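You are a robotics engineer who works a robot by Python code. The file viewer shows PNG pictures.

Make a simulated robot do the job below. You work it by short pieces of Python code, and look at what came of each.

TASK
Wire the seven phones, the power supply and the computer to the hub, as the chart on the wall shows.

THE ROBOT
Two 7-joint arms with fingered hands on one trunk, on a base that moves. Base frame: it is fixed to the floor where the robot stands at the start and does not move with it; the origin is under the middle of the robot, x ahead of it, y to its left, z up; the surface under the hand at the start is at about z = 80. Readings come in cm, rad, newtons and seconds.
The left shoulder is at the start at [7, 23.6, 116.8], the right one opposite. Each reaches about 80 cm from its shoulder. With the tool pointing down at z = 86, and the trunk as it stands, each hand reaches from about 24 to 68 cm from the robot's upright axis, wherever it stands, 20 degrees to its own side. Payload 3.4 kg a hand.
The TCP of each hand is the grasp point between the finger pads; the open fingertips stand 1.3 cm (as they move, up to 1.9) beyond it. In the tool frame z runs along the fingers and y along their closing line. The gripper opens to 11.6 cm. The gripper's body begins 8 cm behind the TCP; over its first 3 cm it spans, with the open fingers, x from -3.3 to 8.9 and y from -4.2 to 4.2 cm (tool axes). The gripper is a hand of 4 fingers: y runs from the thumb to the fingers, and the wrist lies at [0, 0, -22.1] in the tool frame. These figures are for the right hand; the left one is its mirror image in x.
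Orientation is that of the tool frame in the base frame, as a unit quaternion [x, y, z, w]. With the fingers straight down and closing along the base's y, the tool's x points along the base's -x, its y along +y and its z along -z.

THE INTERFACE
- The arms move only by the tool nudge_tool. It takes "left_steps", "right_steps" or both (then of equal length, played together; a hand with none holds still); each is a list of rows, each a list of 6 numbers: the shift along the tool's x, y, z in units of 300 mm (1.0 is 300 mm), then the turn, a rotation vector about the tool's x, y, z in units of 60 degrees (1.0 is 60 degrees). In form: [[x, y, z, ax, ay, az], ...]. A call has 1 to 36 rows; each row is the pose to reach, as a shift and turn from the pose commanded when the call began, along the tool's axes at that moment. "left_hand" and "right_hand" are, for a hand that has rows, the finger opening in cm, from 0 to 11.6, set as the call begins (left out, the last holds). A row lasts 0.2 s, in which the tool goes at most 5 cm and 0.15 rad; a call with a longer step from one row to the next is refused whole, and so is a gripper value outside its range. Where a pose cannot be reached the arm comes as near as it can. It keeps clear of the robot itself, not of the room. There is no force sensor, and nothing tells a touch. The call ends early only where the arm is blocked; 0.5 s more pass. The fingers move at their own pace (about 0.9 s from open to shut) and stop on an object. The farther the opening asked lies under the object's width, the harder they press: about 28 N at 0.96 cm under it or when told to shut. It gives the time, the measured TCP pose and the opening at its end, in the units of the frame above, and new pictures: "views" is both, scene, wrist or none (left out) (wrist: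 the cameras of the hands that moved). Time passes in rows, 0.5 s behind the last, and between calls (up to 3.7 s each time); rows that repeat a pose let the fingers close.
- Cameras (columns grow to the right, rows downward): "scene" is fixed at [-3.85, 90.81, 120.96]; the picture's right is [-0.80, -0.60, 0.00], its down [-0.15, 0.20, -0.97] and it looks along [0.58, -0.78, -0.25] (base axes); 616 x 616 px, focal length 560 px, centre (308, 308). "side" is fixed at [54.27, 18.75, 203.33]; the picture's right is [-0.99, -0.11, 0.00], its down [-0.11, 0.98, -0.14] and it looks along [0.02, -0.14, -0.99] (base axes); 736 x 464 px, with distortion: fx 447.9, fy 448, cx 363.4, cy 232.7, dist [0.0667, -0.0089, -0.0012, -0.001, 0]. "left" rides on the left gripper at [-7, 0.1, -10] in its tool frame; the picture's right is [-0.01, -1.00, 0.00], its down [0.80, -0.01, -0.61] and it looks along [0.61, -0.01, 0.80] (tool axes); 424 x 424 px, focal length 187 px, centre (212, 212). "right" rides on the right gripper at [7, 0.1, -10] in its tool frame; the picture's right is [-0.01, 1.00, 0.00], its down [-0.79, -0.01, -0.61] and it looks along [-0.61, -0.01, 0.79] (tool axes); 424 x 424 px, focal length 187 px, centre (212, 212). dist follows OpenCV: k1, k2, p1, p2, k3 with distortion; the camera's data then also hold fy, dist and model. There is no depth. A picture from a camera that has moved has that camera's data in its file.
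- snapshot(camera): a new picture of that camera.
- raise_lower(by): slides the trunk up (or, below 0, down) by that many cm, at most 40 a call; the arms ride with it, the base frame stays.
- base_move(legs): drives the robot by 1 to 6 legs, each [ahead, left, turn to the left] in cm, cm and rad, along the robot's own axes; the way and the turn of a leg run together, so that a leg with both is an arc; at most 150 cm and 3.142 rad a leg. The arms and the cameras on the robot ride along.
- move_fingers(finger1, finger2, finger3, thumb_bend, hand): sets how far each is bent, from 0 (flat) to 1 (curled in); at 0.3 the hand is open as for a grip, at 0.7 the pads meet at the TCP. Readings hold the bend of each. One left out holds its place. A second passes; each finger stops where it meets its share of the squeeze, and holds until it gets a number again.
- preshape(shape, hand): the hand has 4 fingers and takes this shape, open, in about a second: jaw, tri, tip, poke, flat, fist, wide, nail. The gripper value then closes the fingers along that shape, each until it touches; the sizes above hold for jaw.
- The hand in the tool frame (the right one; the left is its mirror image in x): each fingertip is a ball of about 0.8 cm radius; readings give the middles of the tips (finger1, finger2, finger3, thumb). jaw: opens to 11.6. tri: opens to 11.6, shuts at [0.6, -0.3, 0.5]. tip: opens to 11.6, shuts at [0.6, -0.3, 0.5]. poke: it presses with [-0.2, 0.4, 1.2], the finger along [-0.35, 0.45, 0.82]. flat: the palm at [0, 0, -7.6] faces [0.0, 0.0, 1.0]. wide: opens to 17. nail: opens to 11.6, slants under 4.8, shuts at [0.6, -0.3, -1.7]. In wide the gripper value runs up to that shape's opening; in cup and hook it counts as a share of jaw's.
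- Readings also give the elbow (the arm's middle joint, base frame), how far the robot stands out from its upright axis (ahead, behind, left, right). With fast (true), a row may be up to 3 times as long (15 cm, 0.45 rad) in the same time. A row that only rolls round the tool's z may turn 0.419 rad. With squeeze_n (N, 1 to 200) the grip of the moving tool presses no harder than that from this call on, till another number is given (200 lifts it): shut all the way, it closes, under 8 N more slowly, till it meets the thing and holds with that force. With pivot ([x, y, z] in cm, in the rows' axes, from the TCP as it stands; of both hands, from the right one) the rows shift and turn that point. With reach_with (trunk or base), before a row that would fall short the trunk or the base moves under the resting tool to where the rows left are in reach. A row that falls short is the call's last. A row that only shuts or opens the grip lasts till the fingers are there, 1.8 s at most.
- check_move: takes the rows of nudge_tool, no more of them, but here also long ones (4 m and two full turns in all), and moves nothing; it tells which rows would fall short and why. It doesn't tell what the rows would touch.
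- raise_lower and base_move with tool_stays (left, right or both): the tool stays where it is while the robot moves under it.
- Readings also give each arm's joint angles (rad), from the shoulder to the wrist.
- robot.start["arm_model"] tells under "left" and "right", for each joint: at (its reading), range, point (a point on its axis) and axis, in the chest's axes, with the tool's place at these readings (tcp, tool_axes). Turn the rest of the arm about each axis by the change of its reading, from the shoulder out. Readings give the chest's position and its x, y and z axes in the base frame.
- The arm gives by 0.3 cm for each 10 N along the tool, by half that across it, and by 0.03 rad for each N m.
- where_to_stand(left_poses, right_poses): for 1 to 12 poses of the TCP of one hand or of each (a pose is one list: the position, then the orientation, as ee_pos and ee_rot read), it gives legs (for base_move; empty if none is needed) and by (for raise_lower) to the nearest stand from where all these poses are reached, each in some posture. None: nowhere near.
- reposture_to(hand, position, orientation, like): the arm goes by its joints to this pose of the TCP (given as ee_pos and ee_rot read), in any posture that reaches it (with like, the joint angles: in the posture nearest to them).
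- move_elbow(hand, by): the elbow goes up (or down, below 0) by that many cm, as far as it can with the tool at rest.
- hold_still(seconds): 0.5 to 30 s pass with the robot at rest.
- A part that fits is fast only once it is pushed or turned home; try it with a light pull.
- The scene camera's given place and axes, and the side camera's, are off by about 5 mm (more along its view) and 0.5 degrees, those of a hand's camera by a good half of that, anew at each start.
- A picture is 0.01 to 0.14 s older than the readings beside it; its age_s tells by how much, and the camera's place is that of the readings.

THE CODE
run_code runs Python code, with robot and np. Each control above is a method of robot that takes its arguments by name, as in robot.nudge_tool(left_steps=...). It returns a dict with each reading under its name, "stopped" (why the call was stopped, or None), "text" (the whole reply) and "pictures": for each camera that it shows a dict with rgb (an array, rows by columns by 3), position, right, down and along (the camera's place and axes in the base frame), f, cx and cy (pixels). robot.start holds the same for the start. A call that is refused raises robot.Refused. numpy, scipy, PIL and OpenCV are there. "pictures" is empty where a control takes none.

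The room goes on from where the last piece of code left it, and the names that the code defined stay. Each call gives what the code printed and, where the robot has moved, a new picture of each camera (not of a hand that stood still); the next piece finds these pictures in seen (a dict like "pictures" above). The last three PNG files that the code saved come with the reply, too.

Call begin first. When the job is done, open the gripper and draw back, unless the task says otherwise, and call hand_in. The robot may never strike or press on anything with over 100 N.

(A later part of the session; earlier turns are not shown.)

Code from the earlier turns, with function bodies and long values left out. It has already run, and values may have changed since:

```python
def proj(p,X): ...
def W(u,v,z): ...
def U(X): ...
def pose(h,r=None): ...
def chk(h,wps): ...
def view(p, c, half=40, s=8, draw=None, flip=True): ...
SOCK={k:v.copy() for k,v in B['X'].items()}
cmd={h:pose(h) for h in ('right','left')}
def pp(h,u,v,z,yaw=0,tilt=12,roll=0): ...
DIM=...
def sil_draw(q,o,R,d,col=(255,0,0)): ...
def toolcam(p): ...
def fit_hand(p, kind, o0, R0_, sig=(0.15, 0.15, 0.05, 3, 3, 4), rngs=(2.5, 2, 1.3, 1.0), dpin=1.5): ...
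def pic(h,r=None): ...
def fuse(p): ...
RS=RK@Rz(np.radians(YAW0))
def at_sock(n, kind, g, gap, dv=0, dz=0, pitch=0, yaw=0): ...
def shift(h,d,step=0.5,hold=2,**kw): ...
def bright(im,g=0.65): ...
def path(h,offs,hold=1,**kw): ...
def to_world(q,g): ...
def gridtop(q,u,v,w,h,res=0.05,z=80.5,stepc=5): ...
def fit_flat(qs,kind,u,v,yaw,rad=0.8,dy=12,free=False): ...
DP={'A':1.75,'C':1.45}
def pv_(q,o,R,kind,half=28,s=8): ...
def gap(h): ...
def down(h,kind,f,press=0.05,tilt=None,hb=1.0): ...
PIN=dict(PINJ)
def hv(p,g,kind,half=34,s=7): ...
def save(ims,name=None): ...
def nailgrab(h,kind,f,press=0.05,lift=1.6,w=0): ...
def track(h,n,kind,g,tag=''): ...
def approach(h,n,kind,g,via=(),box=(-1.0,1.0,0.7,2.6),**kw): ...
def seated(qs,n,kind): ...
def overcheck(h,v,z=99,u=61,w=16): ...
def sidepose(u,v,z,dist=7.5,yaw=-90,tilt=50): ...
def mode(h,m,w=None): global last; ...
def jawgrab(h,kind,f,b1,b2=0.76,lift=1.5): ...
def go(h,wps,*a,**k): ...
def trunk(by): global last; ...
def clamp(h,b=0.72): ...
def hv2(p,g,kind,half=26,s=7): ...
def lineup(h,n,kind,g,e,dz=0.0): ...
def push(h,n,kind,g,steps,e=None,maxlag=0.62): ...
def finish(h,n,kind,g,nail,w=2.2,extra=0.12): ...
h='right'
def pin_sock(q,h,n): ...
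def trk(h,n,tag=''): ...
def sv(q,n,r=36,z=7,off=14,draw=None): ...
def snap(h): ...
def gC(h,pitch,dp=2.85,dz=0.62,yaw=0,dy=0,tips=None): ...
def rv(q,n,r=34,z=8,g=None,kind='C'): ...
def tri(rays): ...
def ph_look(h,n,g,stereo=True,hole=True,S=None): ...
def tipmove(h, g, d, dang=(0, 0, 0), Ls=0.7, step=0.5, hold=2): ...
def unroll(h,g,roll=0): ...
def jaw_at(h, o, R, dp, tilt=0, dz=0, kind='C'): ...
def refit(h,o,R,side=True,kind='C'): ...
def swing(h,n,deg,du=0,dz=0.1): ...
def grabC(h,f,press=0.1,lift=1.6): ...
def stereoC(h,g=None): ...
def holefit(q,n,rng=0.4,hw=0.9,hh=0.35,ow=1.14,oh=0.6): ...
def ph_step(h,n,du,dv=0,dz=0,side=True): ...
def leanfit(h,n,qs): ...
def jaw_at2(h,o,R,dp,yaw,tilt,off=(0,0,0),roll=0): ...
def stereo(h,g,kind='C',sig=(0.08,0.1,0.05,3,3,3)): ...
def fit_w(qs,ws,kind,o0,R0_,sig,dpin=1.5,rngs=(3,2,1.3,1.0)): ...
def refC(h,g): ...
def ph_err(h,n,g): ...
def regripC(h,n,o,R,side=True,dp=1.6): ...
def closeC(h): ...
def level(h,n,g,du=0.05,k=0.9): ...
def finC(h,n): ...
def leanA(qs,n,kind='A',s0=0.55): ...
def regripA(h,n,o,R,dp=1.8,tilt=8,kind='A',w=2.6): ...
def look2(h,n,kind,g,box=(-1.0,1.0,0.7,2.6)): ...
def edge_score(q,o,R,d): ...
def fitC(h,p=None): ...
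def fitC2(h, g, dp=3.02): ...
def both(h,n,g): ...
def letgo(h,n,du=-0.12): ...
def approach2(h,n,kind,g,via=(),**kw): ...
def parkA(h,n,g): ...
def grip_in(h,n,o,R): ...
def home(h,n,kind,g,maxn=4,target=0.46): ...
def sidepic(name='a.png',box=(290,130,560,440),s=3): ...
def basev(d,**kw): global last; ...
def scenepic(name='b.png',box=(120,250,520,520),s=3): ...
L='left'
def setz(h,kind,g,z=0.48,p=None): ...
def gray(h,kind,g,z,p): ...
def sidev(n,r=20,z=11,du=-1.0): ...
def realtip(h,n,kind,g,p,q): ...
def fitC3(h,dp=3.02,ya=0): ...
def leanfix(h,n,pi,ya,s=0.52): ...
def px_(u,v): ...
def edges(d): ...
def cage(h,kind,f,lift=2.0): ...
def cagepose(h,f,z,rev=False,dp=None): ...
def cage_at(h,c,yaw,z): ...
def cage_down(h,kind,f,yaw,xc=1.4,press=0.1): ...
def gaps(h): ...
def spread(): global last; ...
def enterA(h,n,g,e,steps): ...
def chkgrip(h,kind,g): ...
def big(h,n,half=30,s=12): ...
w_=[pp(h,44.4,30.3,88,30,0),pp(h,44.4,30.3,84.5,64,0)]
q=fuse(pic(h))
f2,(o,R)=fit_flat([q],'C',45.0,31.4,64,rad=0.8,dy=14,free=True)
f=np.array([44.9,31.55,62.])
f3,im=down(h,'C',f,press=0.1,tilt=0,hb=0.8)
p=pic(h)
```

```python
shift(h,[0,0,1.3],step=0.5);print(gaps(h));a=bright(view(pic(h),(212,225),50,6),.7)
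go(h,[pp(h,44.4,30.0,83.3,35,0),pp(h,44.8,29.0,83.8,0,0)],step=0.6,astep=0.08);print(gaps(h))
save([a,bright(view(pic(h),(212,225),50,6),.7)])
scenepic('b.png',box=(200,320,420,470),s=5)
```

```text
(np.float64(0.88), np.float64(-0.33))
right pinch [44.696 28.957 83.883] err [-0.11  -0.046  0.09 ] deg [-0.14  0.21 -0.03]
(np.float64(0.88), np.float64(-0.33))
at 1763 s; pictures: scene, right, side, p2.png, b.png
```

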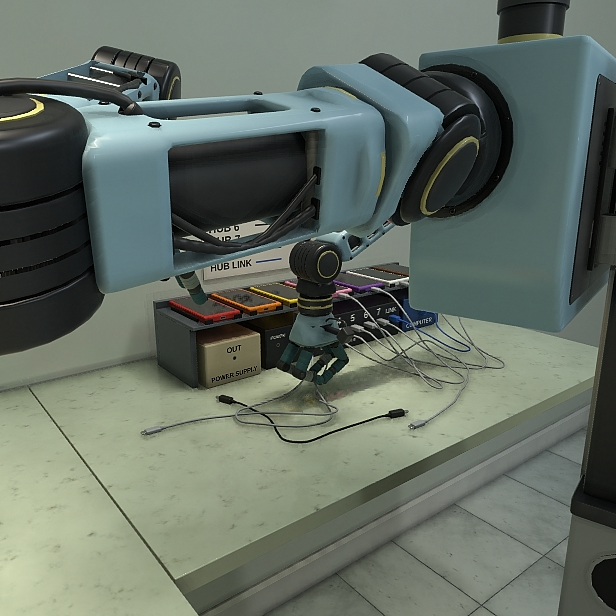

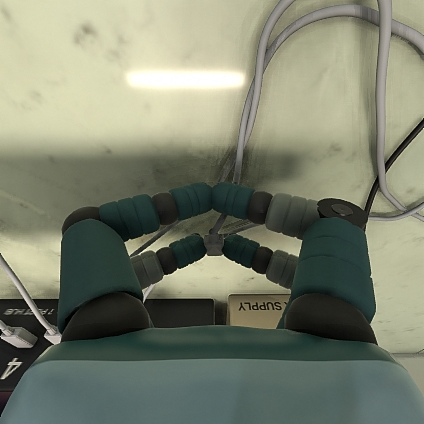

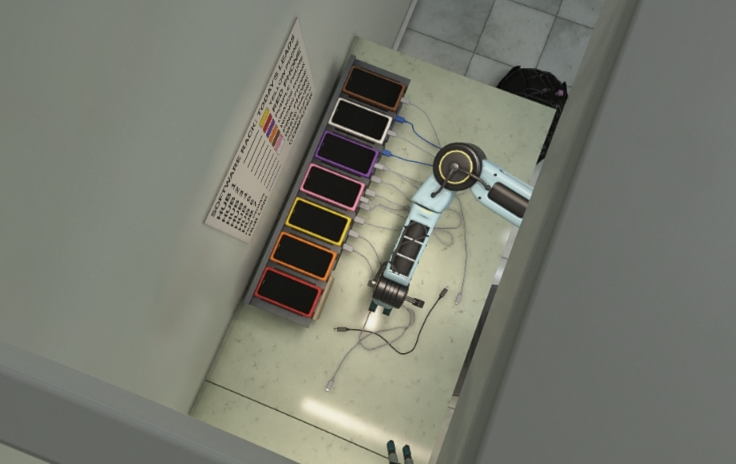

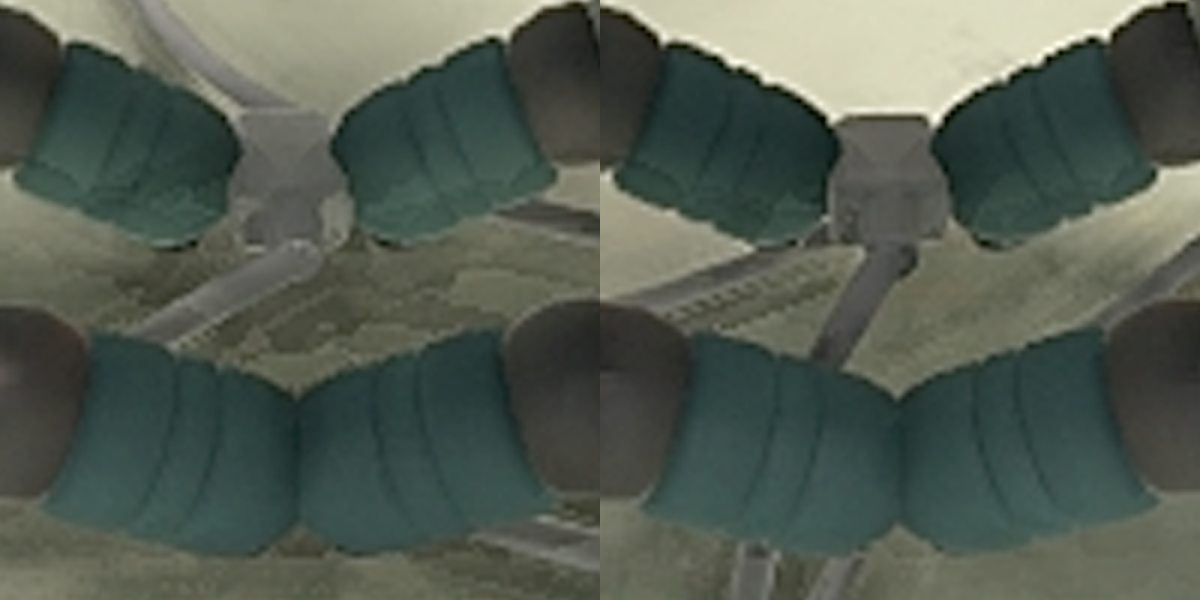

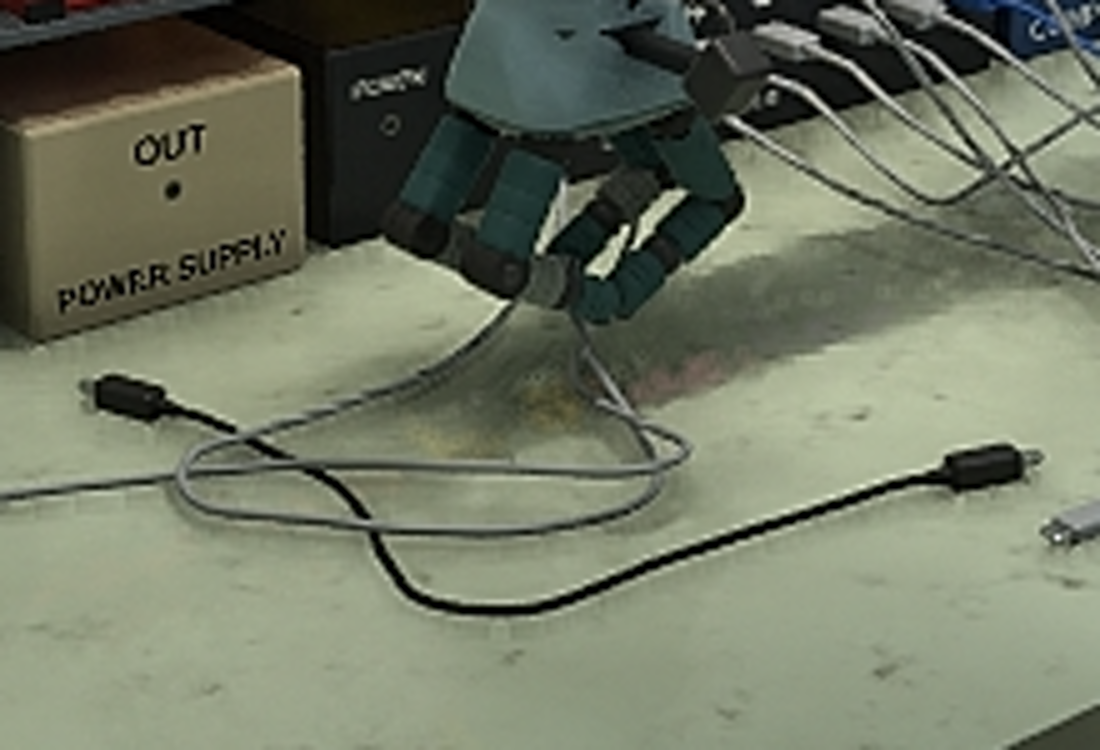

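```python
w_=[pp(h,41,25,84.3,-25,0),pp(h,35.0,22.5,83.6,-60,0)]
print(chk(h,w_))
go(h,w_,step=0.9,astep=0.08);print(gaps(h))
save([bright(view(pic(h),(212,225),50,6),.7)])
scenepic('b.png',box=(200,320,420,470),s=5)
```

```text
every row is in reach
right fingertips at the last pose, as now bent (base frame): [[39.4, 16.1, 83.5], [41.0, 12.6, 83.5], [38.7, 12.0, 83.5], [38.2, 15.8, 83.5]]
right pinch [34.975 22.622 83.518] err [-0.012  0.122 -0.09 ] deg [-0.26 -0.02 -0.43]
(np.float64(0.88), np.float64(-0.33))
at 1766 s; pictures: scene, right, side, p3.png, b.png
```

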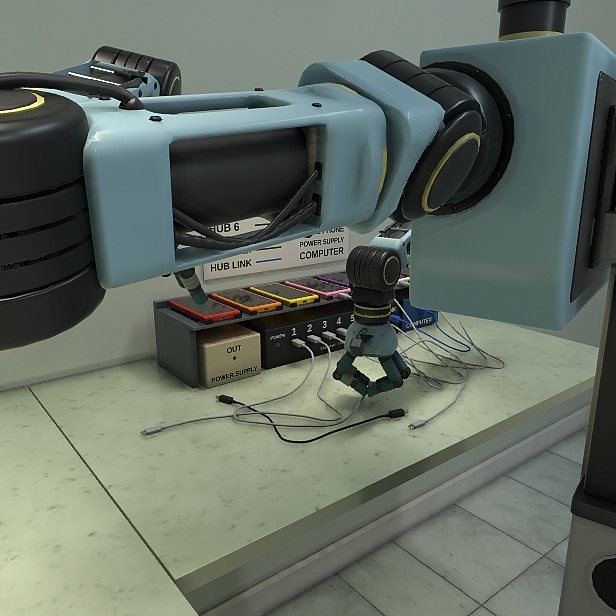

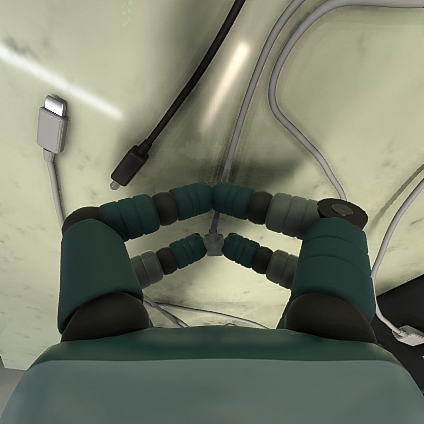

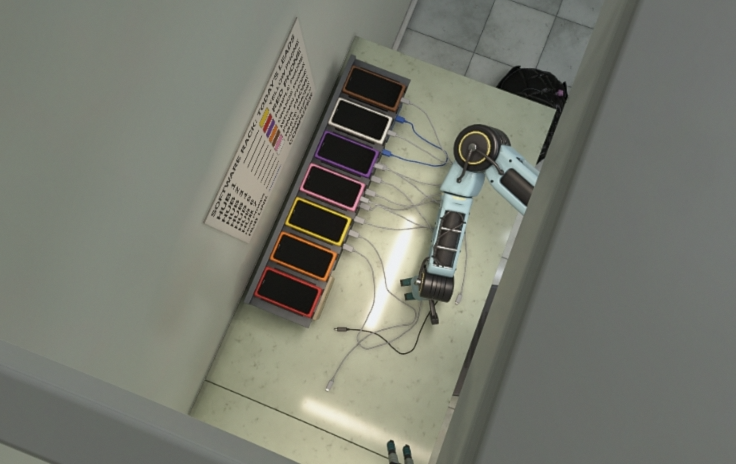

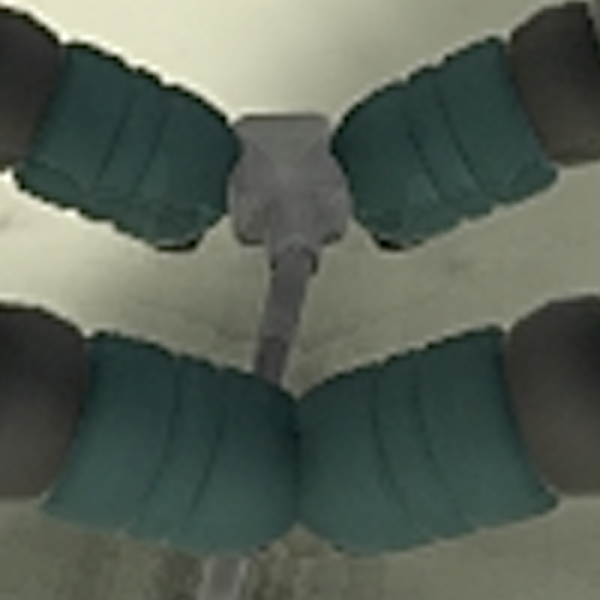

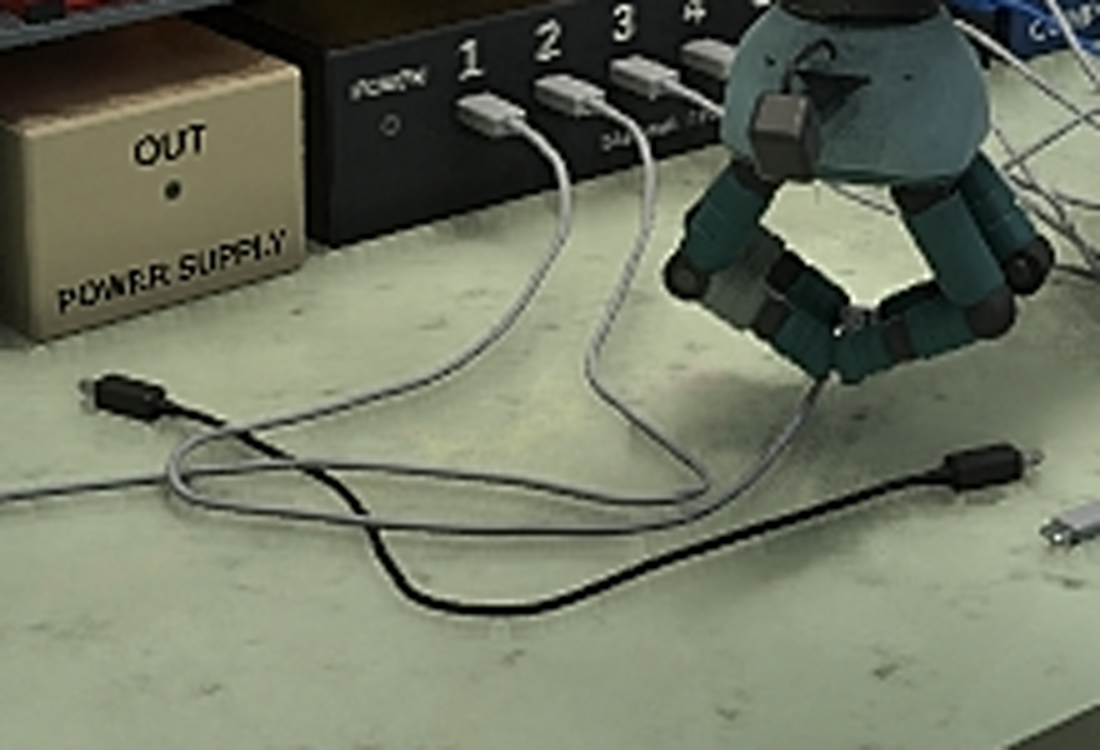

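```python
p=pic(h);q=toolcam(p);d=DIM['C']
res=sorted([(edge_score(q,*gC(h,pi,dp,z,0,dy,p['tips']),d),pi,dp,z,dy) for pi in np.arange(-45,-14,2.5) for dp in (1.0,1.15,1.3,1.45,1.6) for z in (-0.15,0,0.15,0.3) for dy in (-0.05,0,0.05)],reverse=True)[:6]
for r_ in res: print(np.round(r_,2))
save([hv(p,gC(h,r_[1],r_[2],r_[3],0,r_[4],p['tips']),'C') for r_ in res[:3]])
```

```text
[ -0.61 -35.     1.15  -0.15   0.05]
[ -0.96 -35.     1.    -0.15   0.05]
[ -1.7  -42.5    1.6    0.3   -0.05]
[ -1.87 -45.     1.3    0.3   -0.05]
[ -1.89 -45.     1.6    0.3   -0.05]
[ -1.9  -45.     1.45   0.3   -0.05]
at 1766 s; pictures: p4.png
```

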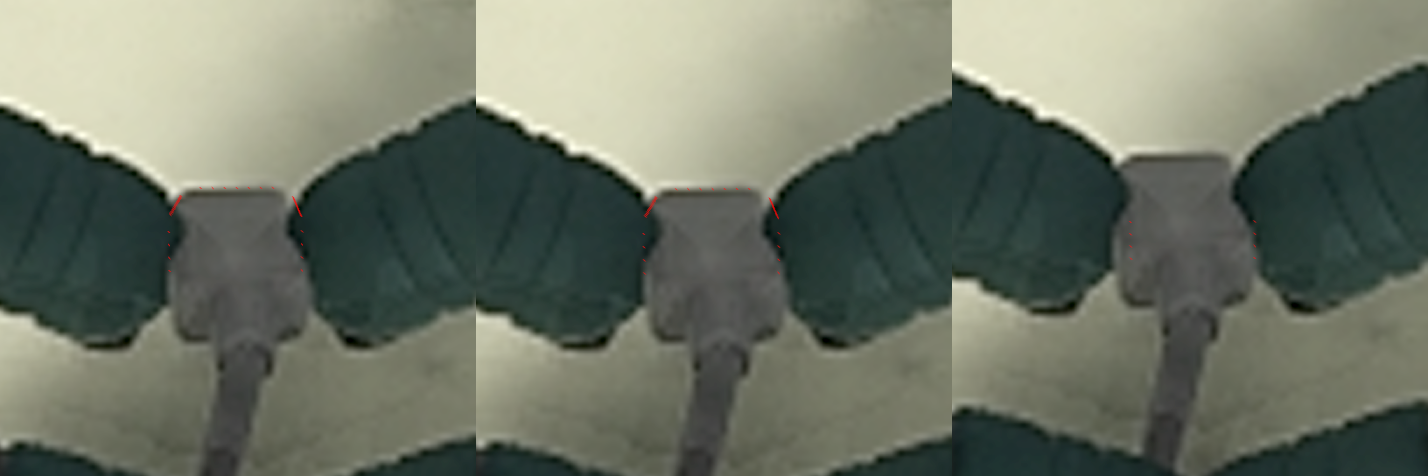

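```python
a_=np.radians(-60);dr=np.array([np.cos(a_),np.sin(a_)]);c=np.array([35.0,22.5])
t=pic(h)['tips'];print((t[1]+t[2])/2,PIN[h])
w_=[pp(h,*c,83.0,-60,-20),pp(h,*c,81.75,-60,-20)]
print(chk(h,w_))
go(h,w_,step=0.7,astep=0.08)
ims=[bright(view(pic(h),(212,235),35,7),.7)]
for dz,db in ((81.45,0.15),(81.2,0.32)):
    go(h,[pp(h,*(c-dr*db),dz,-60,-20)],step=0.15,blend=0);ims.append(bright(view(pic(h),(212,235),35,7),.7));print(gaps(h))
save(ims)
```

```text
[-1.865 -0.03  -1.79 ] [-1.9   0.   -1.68]
every row is in reach
right fingertips at the last pose, as now bent (base frame): [[39.4, 15.7, 83.2], [41.0, 12.4, 81.8], [38.6, 11.8, 81.8], [38.2, 15.4, 83.2]]
right pinch [35.092 22.262 81.611] err [ 0.093 -0.239 -0.141] deg [-0.06  0.   -0.04]
right pinch [34.925 22.672 81.441] err [ 0.002  0.042 -0.011] deg [-0.06  0.   -0.04]
(np.float64(0.88), np.float64(-0.33))
right pinch [34.877 22.731 81.121] err [ 0.039 -0.046 -0.081] deg [-0.06  0.   -0.04]
(np.float64(0.88), np.float64(-0.33))
at 1770 s; pictures: scene, right, side, p5.png
```

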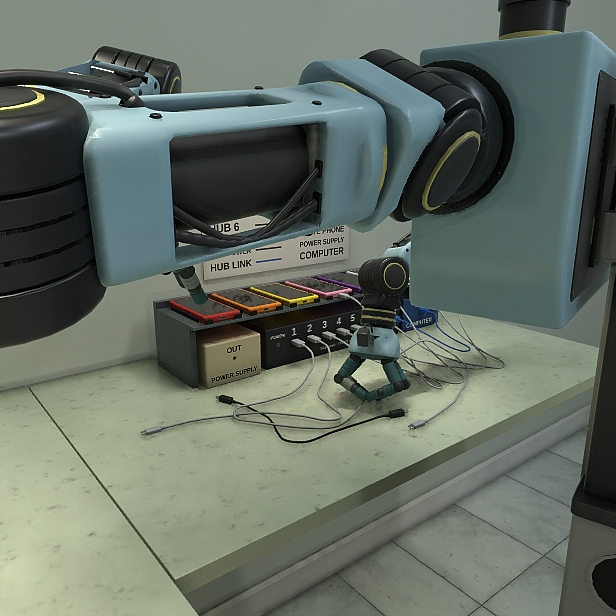

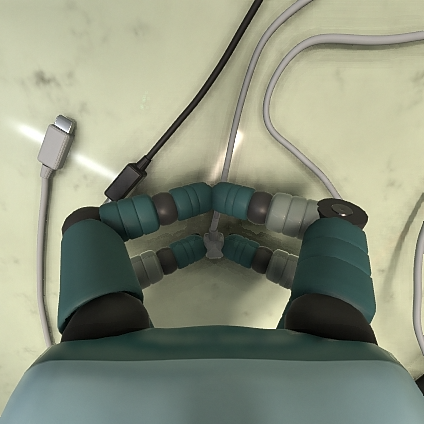

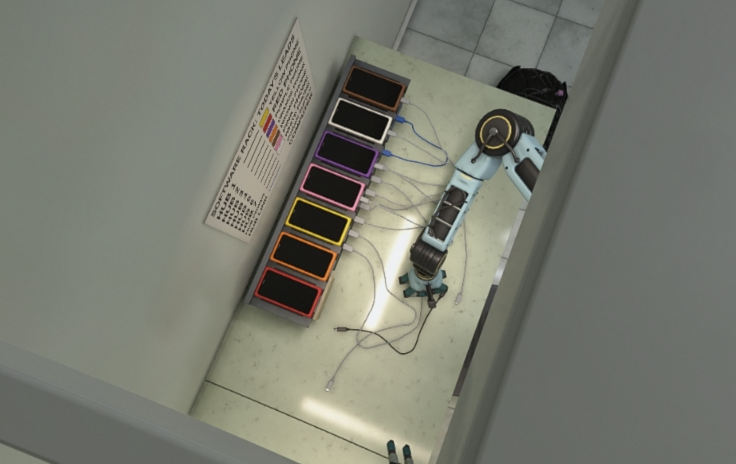

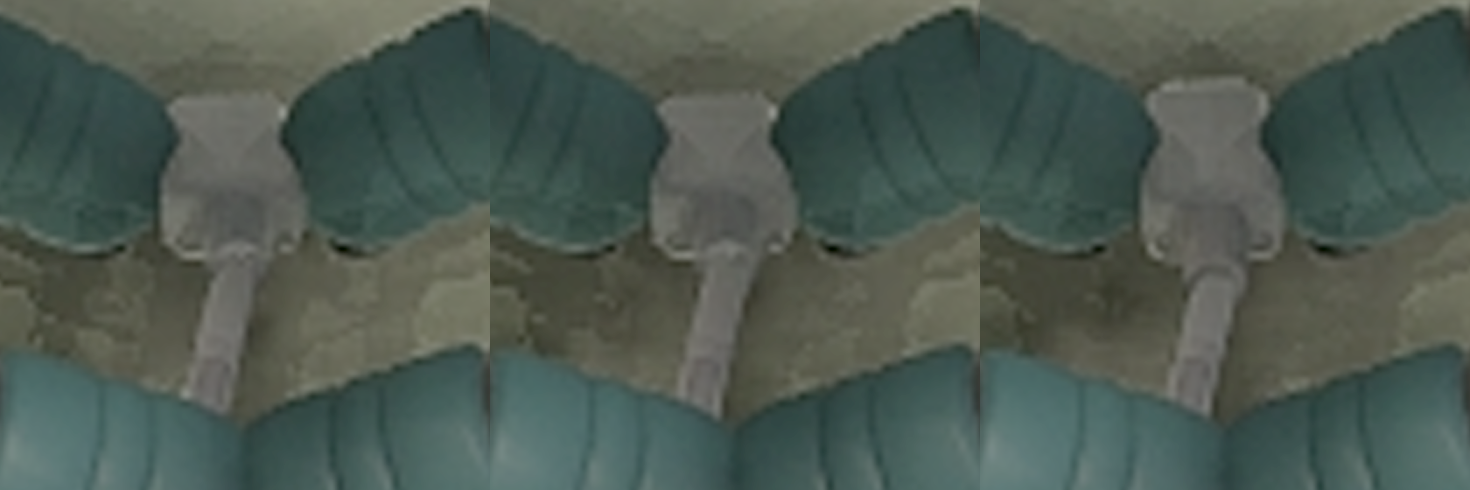

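```python
c2=c-dr*0.4
w_=[pp(h,*c2,81.15,-60,-28),pp(h,*c2,81.15,-60,-36)]
print(chk(h,w_))
ims=[]
for w1 in w_:
    go(h,[w1],step=0.3,astep=0.04,blend=0);ims.append(bright(view(pic(h),(212,235),35,7),.7));print(gaps(h))
save(ims)
```

```text
every row is in reach
right fingertips at the last pose, as now bent (base frame): [[39.4, 15.8, 83.5], [40.8, 13.0, 81.3], [38.5, 12.4, 81.3], [38.2, 15.5, 83.5]]
right pinch [34.96  22.893 81.015] err [ 0.164  0.051 -0.129] deg [ 0.35 -0.29 -0.02]
(np.float64(0.88), np.float64(-0.33))
right pinch [34.843 22.703 81.022] err [ 0.037 -0.147 -0.128] deg [ 0.16 -0.26  0.2 ]
(np.float64(0.88), np.float64(-0.33))
at 1774 s; pictures: scene, right, side, p6.png
```

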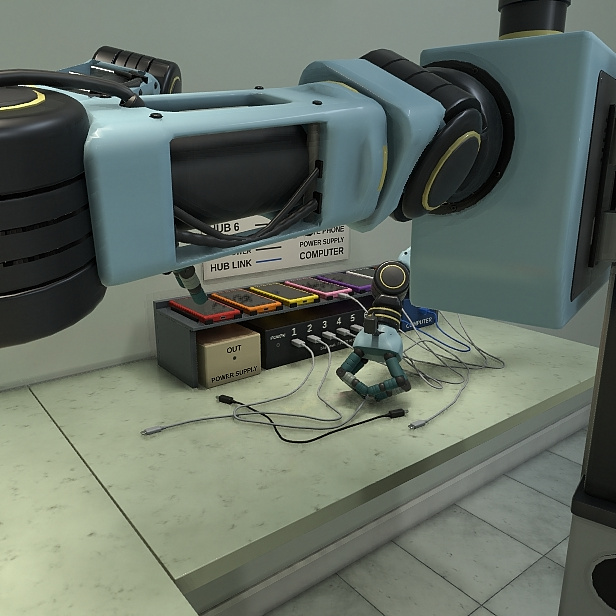

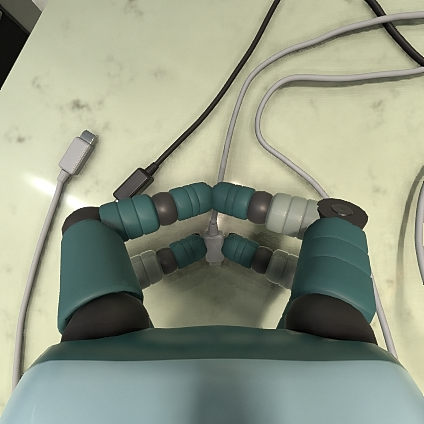

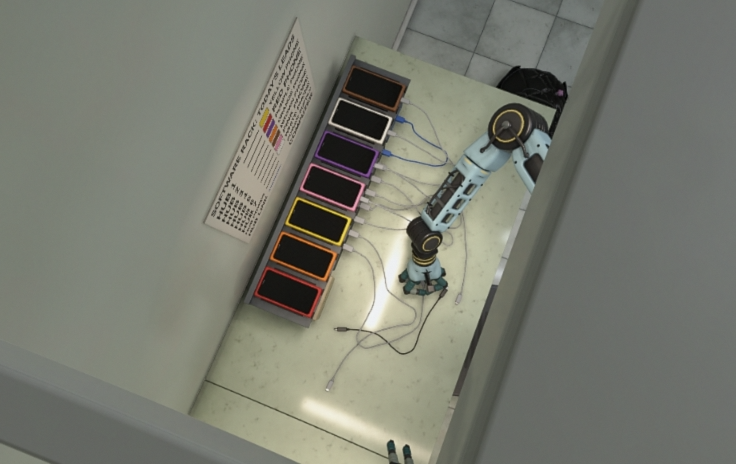

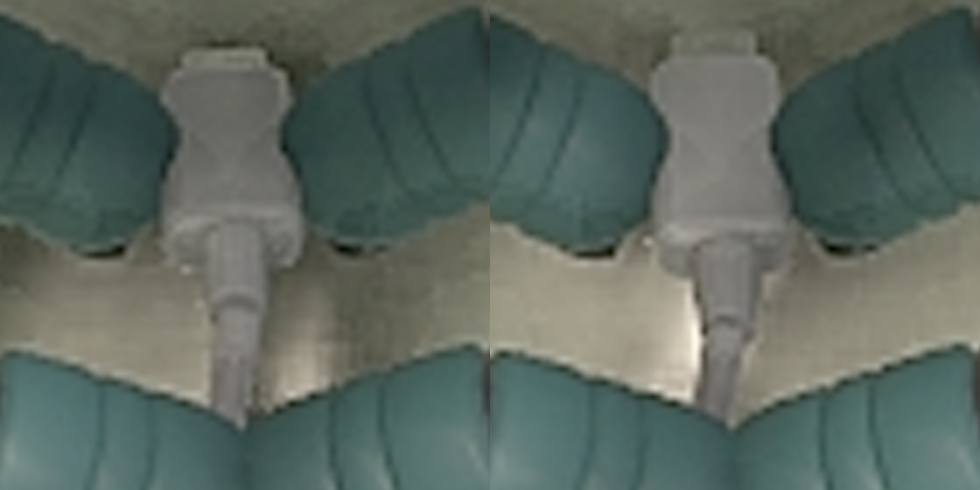

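```python
go(h,[pp(h,*c2,82.5,-60,-36),pp(h,*c2,84,-60,0)],step=0.7,astep=0.08)
def fitCb(h,dps=(1.0,1.15,1.3,1.45,1.6),pis=np.arange(-10,16,2.5),zs=(0,0.12,0.24)):
    p=pic(h);q=toolcam(p);d=DIM['C']
    res=sorted([(edge_score(q,*gC(h,pi,dp,z,ya,dy,p['tips']),d),pi,dp,z,dy,ya) for pi in pis for dp in dps for z in zs for dy in (-0.04,0.04) for ya in (-2,2)],reverse=True)[:3]
    for r_ in res: print(np.round(r_,2))
    r_=res[0];g=fit_hand(p,'C',*gC(h,r_[1],r_[2],r_[3],r_[5],r_[4],p['tips']),sig=(0.1,0.1,0.05,2,3,3),dpin=r_[2],rngs=(1.5,1.2,1));t=p['tips']
    print('pinch in plug',(g[1].T@((t[1]+t[2])/2-g[0])).round(2),'pitch up',-np.degrees(np.arcsin(g[1][2,0])).round(1),gaps(h));return g,hv(p,g,'C')
g,im=fitCb(h);save([im])
```

```text
right pinch [34.834 22.946 83.883] err [ 0.033  0.106 -0.11 ] deg [ 0.32 -0.13  0.14]
[  4.45 -10.     1.     0.     0.04   2.  ]
[  2.71 -10.     1.15   0.12   0.04   2.  ]
[ 0.42 -5.    1.15  0.24  0.04  2.  ]
in hand: shift [-0.049  0.013 -0.013] roll,pitch,yaw [-0.4 -1.1 -0.3] n 25 med px 0.12
pinch in plug [-0.95 -0.05  0.01] pitch up -8.9 (np.float64(0.88), np.float64(-0.33))
at 1776 s; pictures: scene, right, side, p0.png
```

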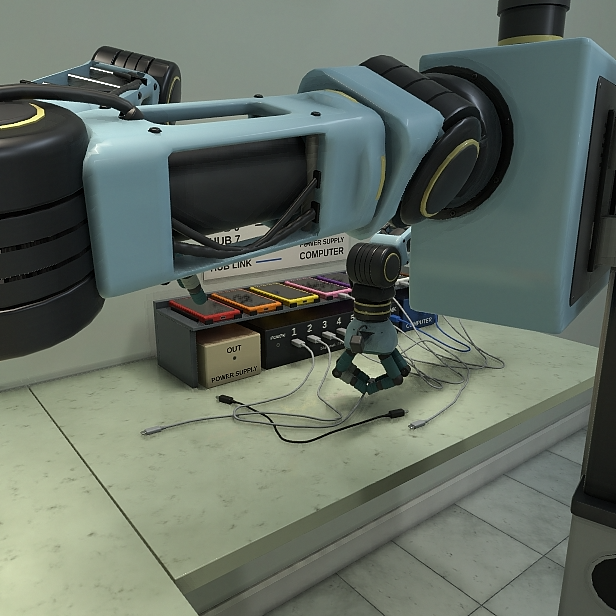

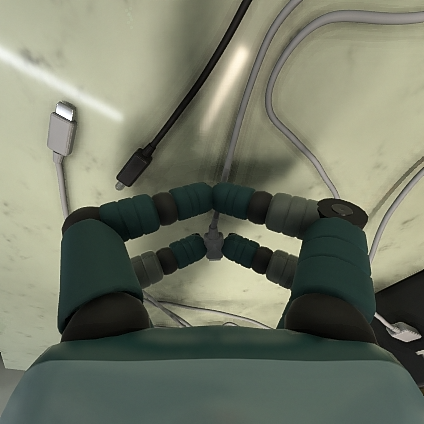

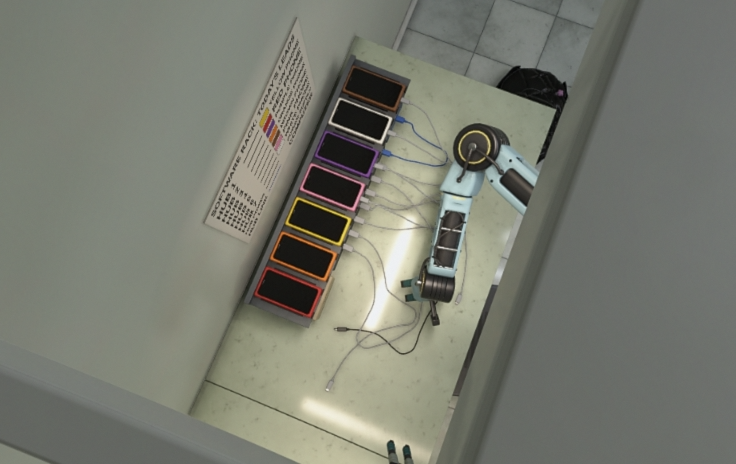

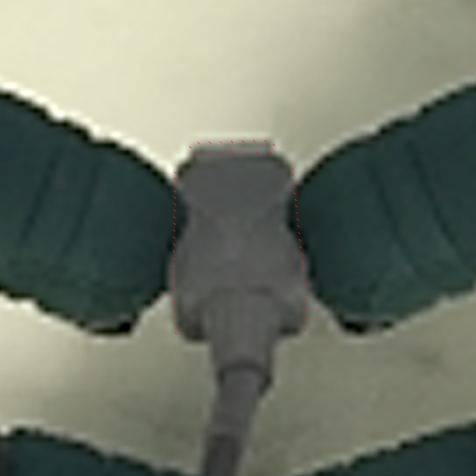

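```python
n='yellow' if 'yellow' in SOCK else None;print(SOCK.keys())
w_=[pp(h,33,17,87,-65,0),pp(h,33,8,90,-70,0)]
print(chk(h,w_))
go(h,w_,step=1.1,astep=0.08);print(gaps(h))
scenepic('b.png',box=(200,290,460,470),s=4)
```

```text
dict_keys(['1', '2', '3', '4', '5', '6', '7', 'CL', 'L', 'OUT', 'P', 'brown', 'orange', 'pink', 'purple', 'red', 'white', 'yellow'])
right hand would fall short: row 2 (row 2: joint 4 at its end (1 is at the shoulder); short by 5.7 cm and 0.052 rad; the last pose is in reach with the trunk moved by 5.0 cm; with reach_with the robot looks for a place from which the rows are in reach)
right fingertips at the last pose, as now bent (base frame): [[34.1, 2.7, 90.2], [35.1, -1.1, 90.2], [32.7, -1.3, 90.2], [32.9, 2.6, 90.2]]
!! ['right hand out of reach, approached as far as the arm can: row 12 (row 12: joint 4 at its end (1 is at the shoulder); short by 1.0 cm and 0.017 rad)']
right pinch [33.064 12.804 88.215] err [-0.025  4.774 -1.78 ] deg [0.15 0.05 2.82]
Traceback (most recent call last):
  File "code350", line 4, in <module>
    go(h,w_,step=1.1,astep=0.08);print(gaps(h))
    ~~^^^^^^^^^^^^^^^^^^^^^^^^^^
  File "code78", line 5, in go
    if r['bad']: raise RuntimeError('move fell short')
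                 ^^^^^^^^^^^^^^^^^^^^^^^^^^^^^^^^^^^^^
RuntimeError: move fell short
at 1779 s; pictures: scene, right, side
```

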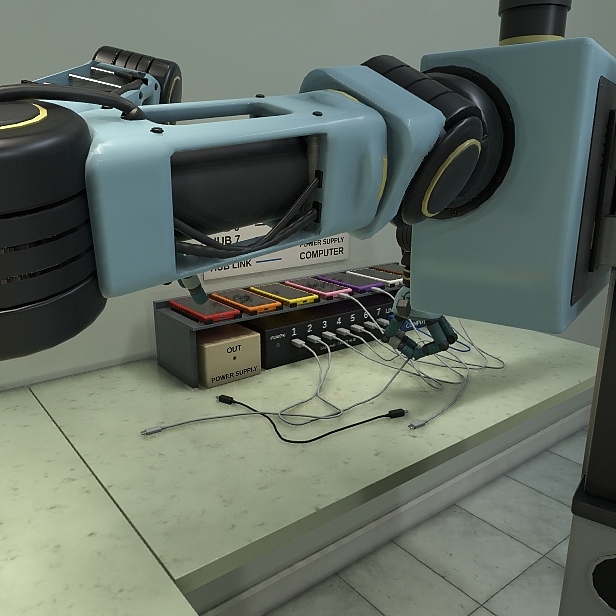

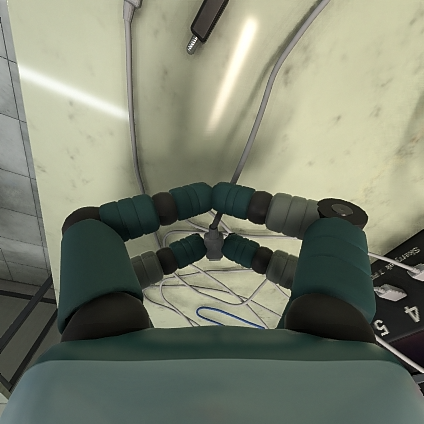

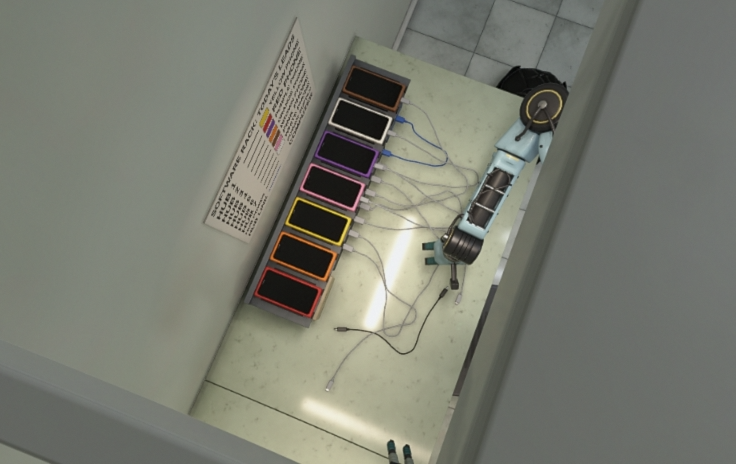

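```python
cmd[h]=pose(h);n='yellow'
def sgo(h,w_,**kw):
    t=chk(h,w_)
    if not t.startswith('every row'): print(t);raise RuntimeError('not in reach')
    return go(h,w_,**kw)
sgo(h,[pp(h,40,14,91,-45,0),pp(h,48,16,95.5,-20,0),pp(h,55,18,96.5,-5,0),pp(h,53,19.5,95.5,0,5)],step=1.2,astep=0.08);print(gaps(h))
g,im=fitCb(h,dps=(0.9,1.0,1.15,1.3),pis=np.arange(-15,16,2.5),zs=(0,0.12));save([im])
```

```text
right pinch [53.085 19.616 95.406] err [ 0.082  0.118 -0.091] deg [-0.24  0.1  -0.3 ]
(np.float64(0.88), np.float64(-0.33))
[ 6.18 -7.5   1.15  0.12  0.04  2.  ]
[ 4.96 -5.    1.    0.12  0.04  2.  ]
[ 2.53 -7.5   0.9   0.    0.04  2.  ]
in hand: shift [-0.118  0.014  0.008] roll,pitch,yaw [ 0.3 -1.5 -0.5] n 27 med px 0.11
pinch in plug [-1.05 -0.05  0.11] pitch up -6.0 (np.float64(0.88), np.float64(-0.33))
at 1784 s; pictures: scene, right, side, p1.png
```

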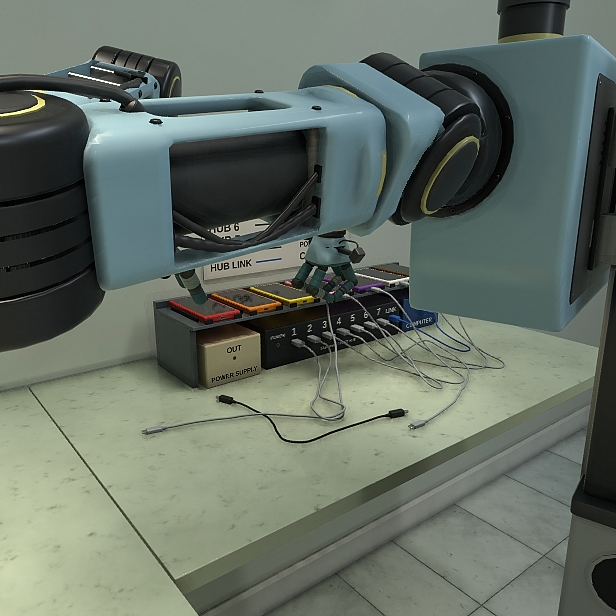

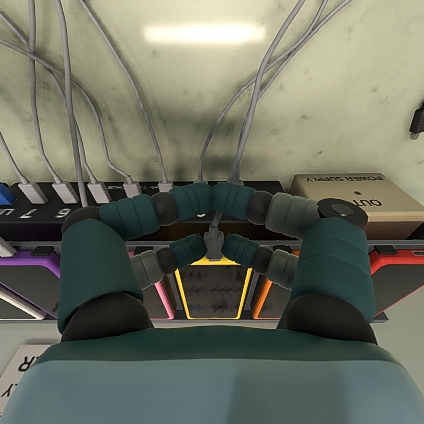

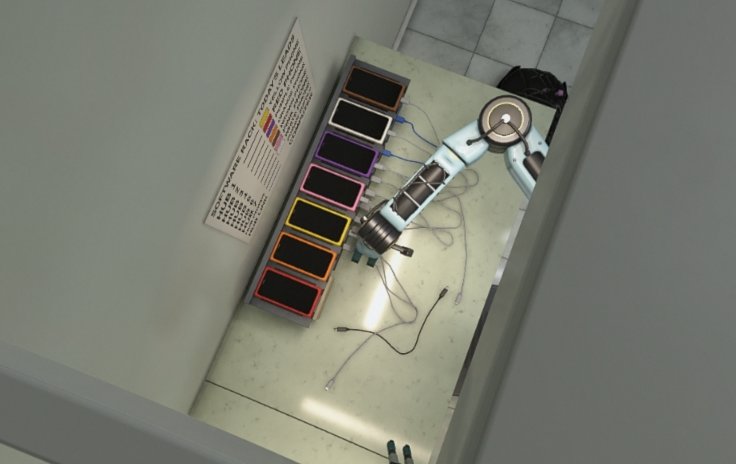

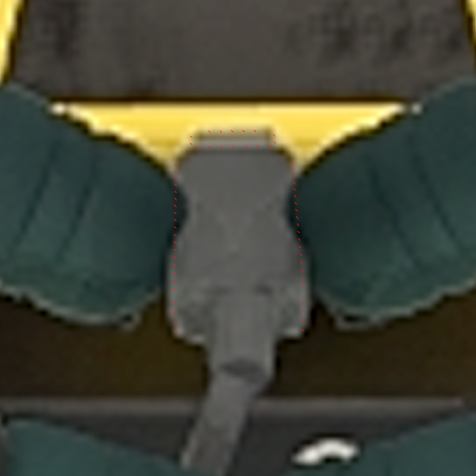

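```python
DP['C']=1.05
sgo(h,[at_sock(n,'C',g,3.0,dz=0.05)],step=1.0,astep=0.06)
sgo(L,[pp(L,44,55,102,-70,30)],astep=0.14);sgo(L,[sidepose(45,19.5,93.5,13)],astep=0.14)
g,ims=stereo(h,g,'C');save(ims)
```

```text
right pinch [53.054 19.427 92.84 ] err [-0.071 -0.044  0.043] deg [ 0.09 -0.07 -0.08]
left pinch [ 44.139  54.83  101.89 ] err [ 0.143 -0.169 -0.114] deg [-0.06 -0.13 -0.09]
left pinch [44.831 30.987 93.653] err [-0.177  0.032 -0.03 ] deg [0.11 0.11 0.22]
Traceback (most recent call last):
  File "code352", line 4, in <module>
    g,ims=stereo(h,g,'C');save(ims)
          ~~~~~~^^^^^^^^^
  File "code132", line 3, in stereo
    p=pic(h);q=fuse(p);q2=fuse(snap(oth[h]));d=DIM[kind]
  File "code25", line 5, in pic
    p=_pic(h,r);ALL.append({k:v for k,v in p.items() if k!='rgb'});return p
  File "code10", line 4, in pic
    p=r['pictures'][h]; p['tcp']=pose(h,r); p['tips']=np.array(r[h+'_fingertips']); p['hand']=h; p['q']=r[h+'_joint angles']; p['t']=r['t']; return p
      ~~~~~~~~~~~~~^^^
KeyError: 'right'
at 1791 s; pictures: scene, right, left, side
```

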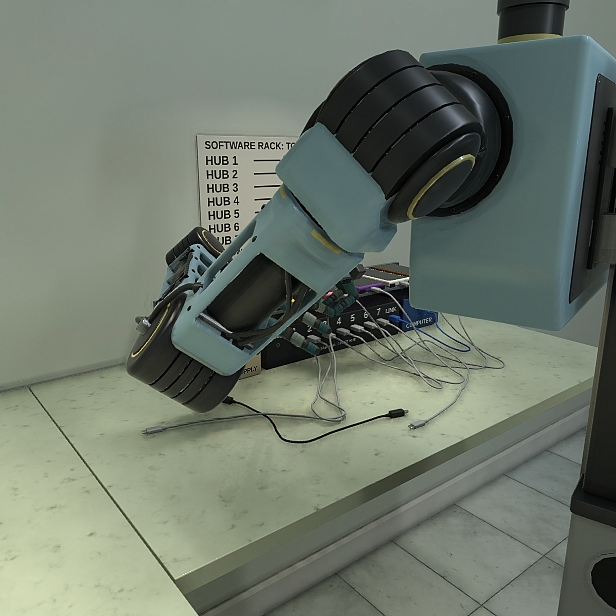

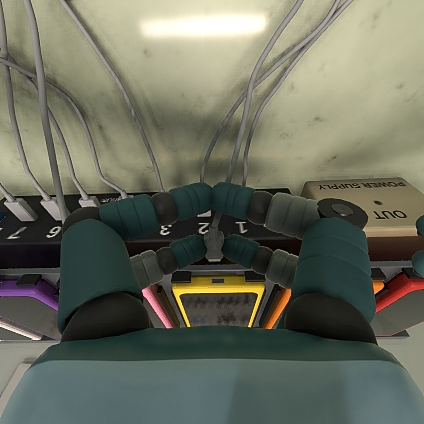

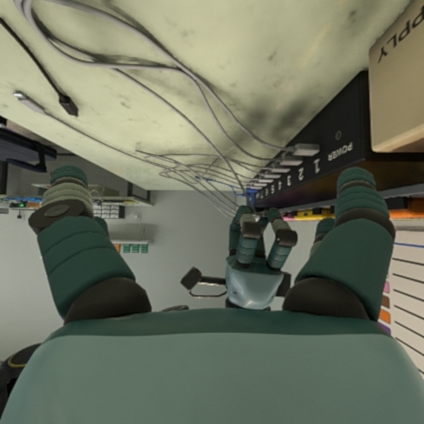

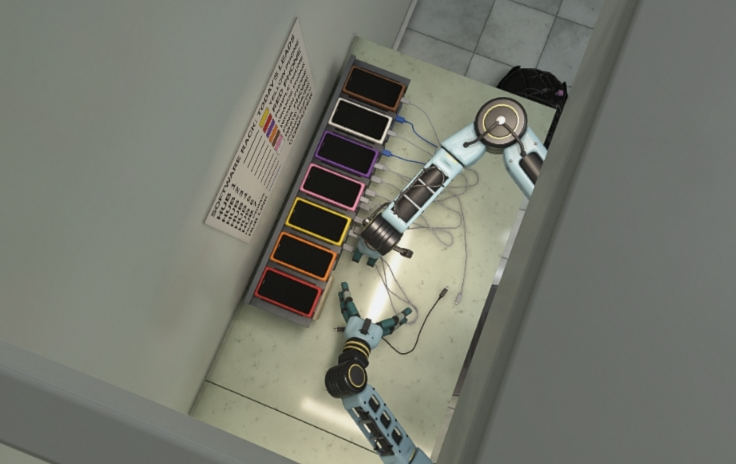

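```python
sgo(h,[at_sock(n,'C',g,1.5,dz=0.03)],step=0.6,astep=0.06)
e=ph_err(h,n,g);save(both(h,n,g))
```

```text
right pinch [54.696 19.343 92.78 ] err [ 0.071 -0.116  0.003] deg [ 0.21 -0.06 -0.08]
 tip vs hole (mono, fixed g) [-1.4  -0.05 -0.  ] score 0.82 hole [-0.03  0.06]
at 1793 s; pictures: scene, right, side, p2.png
```

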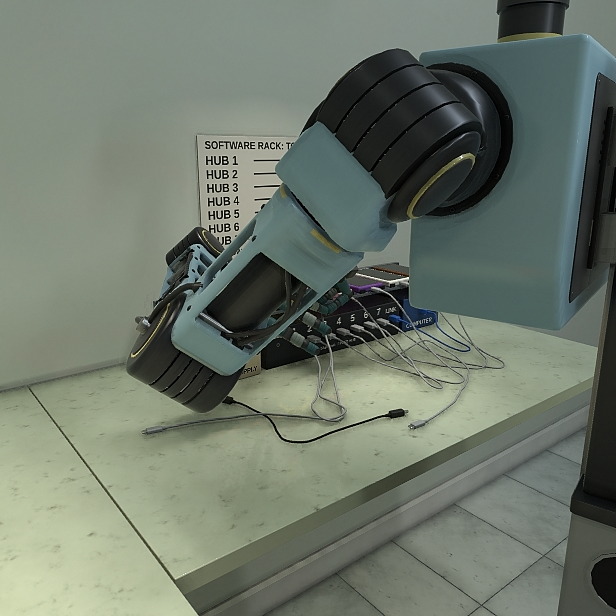

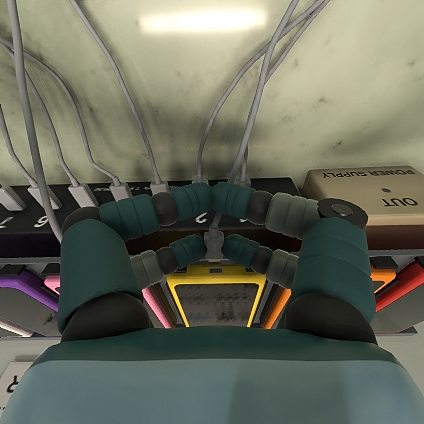

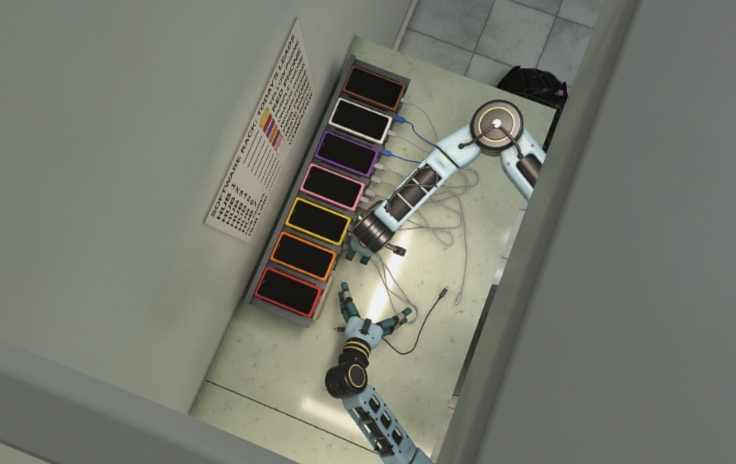

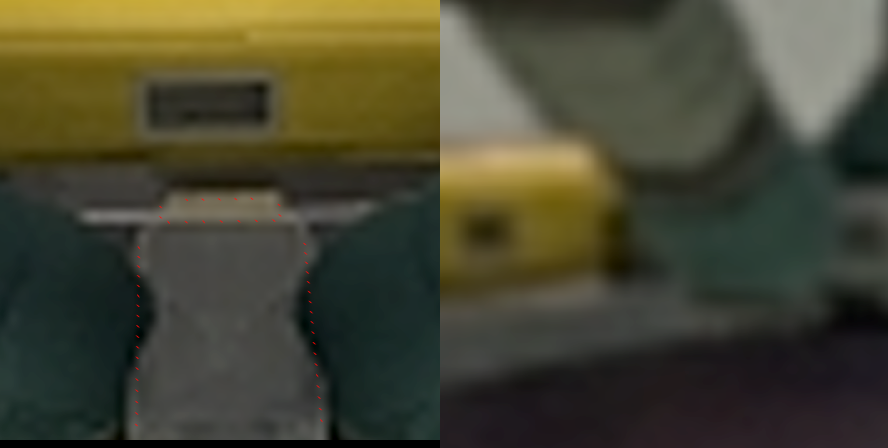

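```python
p=pic(h);g2=fit_hand(p,'C',*g,sig=(0.05,0.1,0.01,1,3,2),dpin=1.05,rngs=(1.5,1.2,1));t=p['tips'];print((g2[1].T@((t[1]+t[2])/2-g2[0])).round(2),-np.degrees(np.arcsin(g2[1][2,0])).round(1))
q=fuse(p);q2=fuse(snap(L));o,R=to_world(q,g2);print(U(q2['position']).round(2))
S=W(*SOCK[n]);rect=lambda c,w,hh:np.array([c+RS@np.array([0,a*w,b*hh]) for a,b in ((1,1),(-1,1),(-1,-1),(1,-1),(1,1))])
dr2=sil_draw(q2,o,R,DIM['C'])+[(proj(q2,rect(S,0.55,0.28)),(0,255,0))]
save([bright(view(q,proj(q,o-R[:,0]*0.6)[0],28,11,sil_draw(q,o,R,DIM['C'])+[(proj(q,rect(S,0.55,0.28)),(0,255,0))]),.7),bright(view(q2,proj(q2,o-R[:,0]*0.3)[0],26,14,dr2),.6)])
```

```text
in hand: shift [-0.042  0.021 -0.001] roll,pitch,yaw [-0.4 -2.6 -1. ] n 26 med px 0.11
[-1.   -0.07  0.11] -3.4
[44.58 44.84 93.84]
at 1793 s; pictures: p3.png
```

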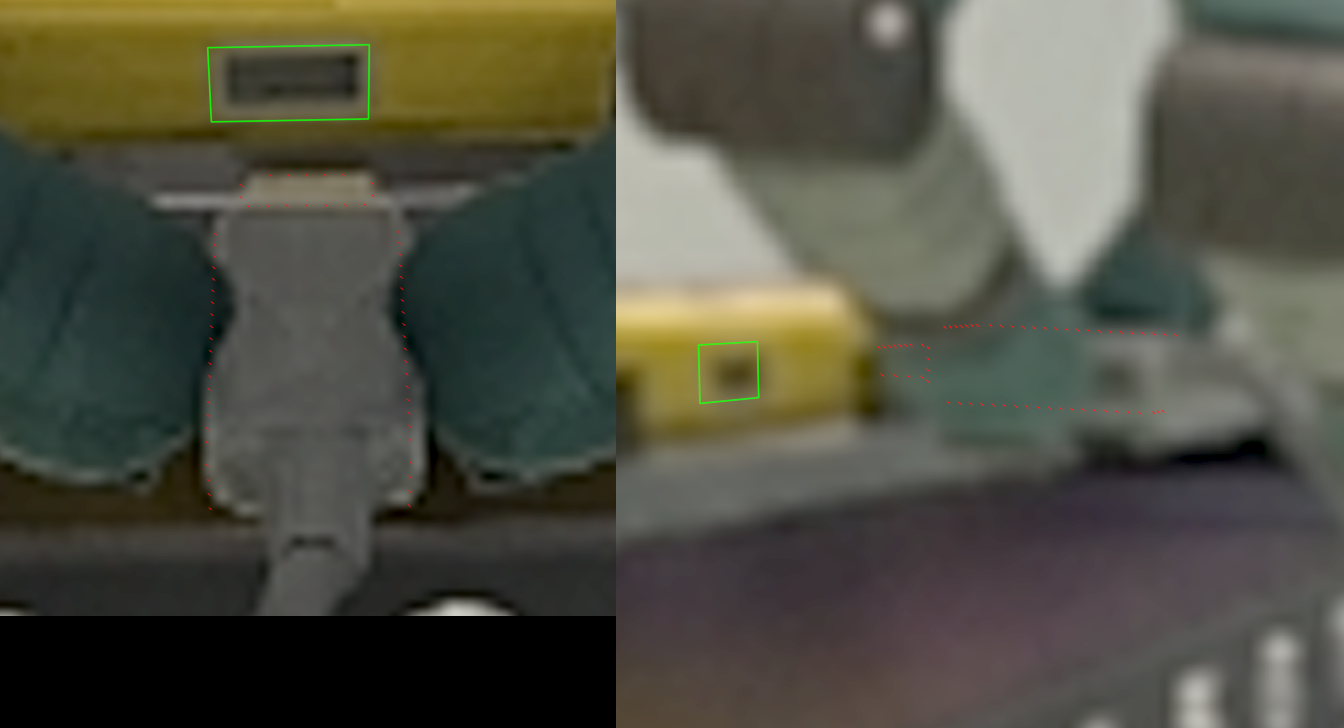

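```python
g=g2
sgo(h,[at_sock(n,'C',g,0.6,dz=0.03)],step=0.4,astep=0.04,blend=0)
e=ph_err(h,n,g);save(both(h,n,g))
```

```text
right pinch [55.591 19.509 92.777] err [ 0.03   0.083 -0.003] deg [ 0.26 -0.27 -0.27]
 tip vs hole (mono, fixed g) [-0.56  0.01 -0.11] score 0.62 hole [-0.    0.21]
at 1794 s; pictures: scene, right, side, p4.png
```

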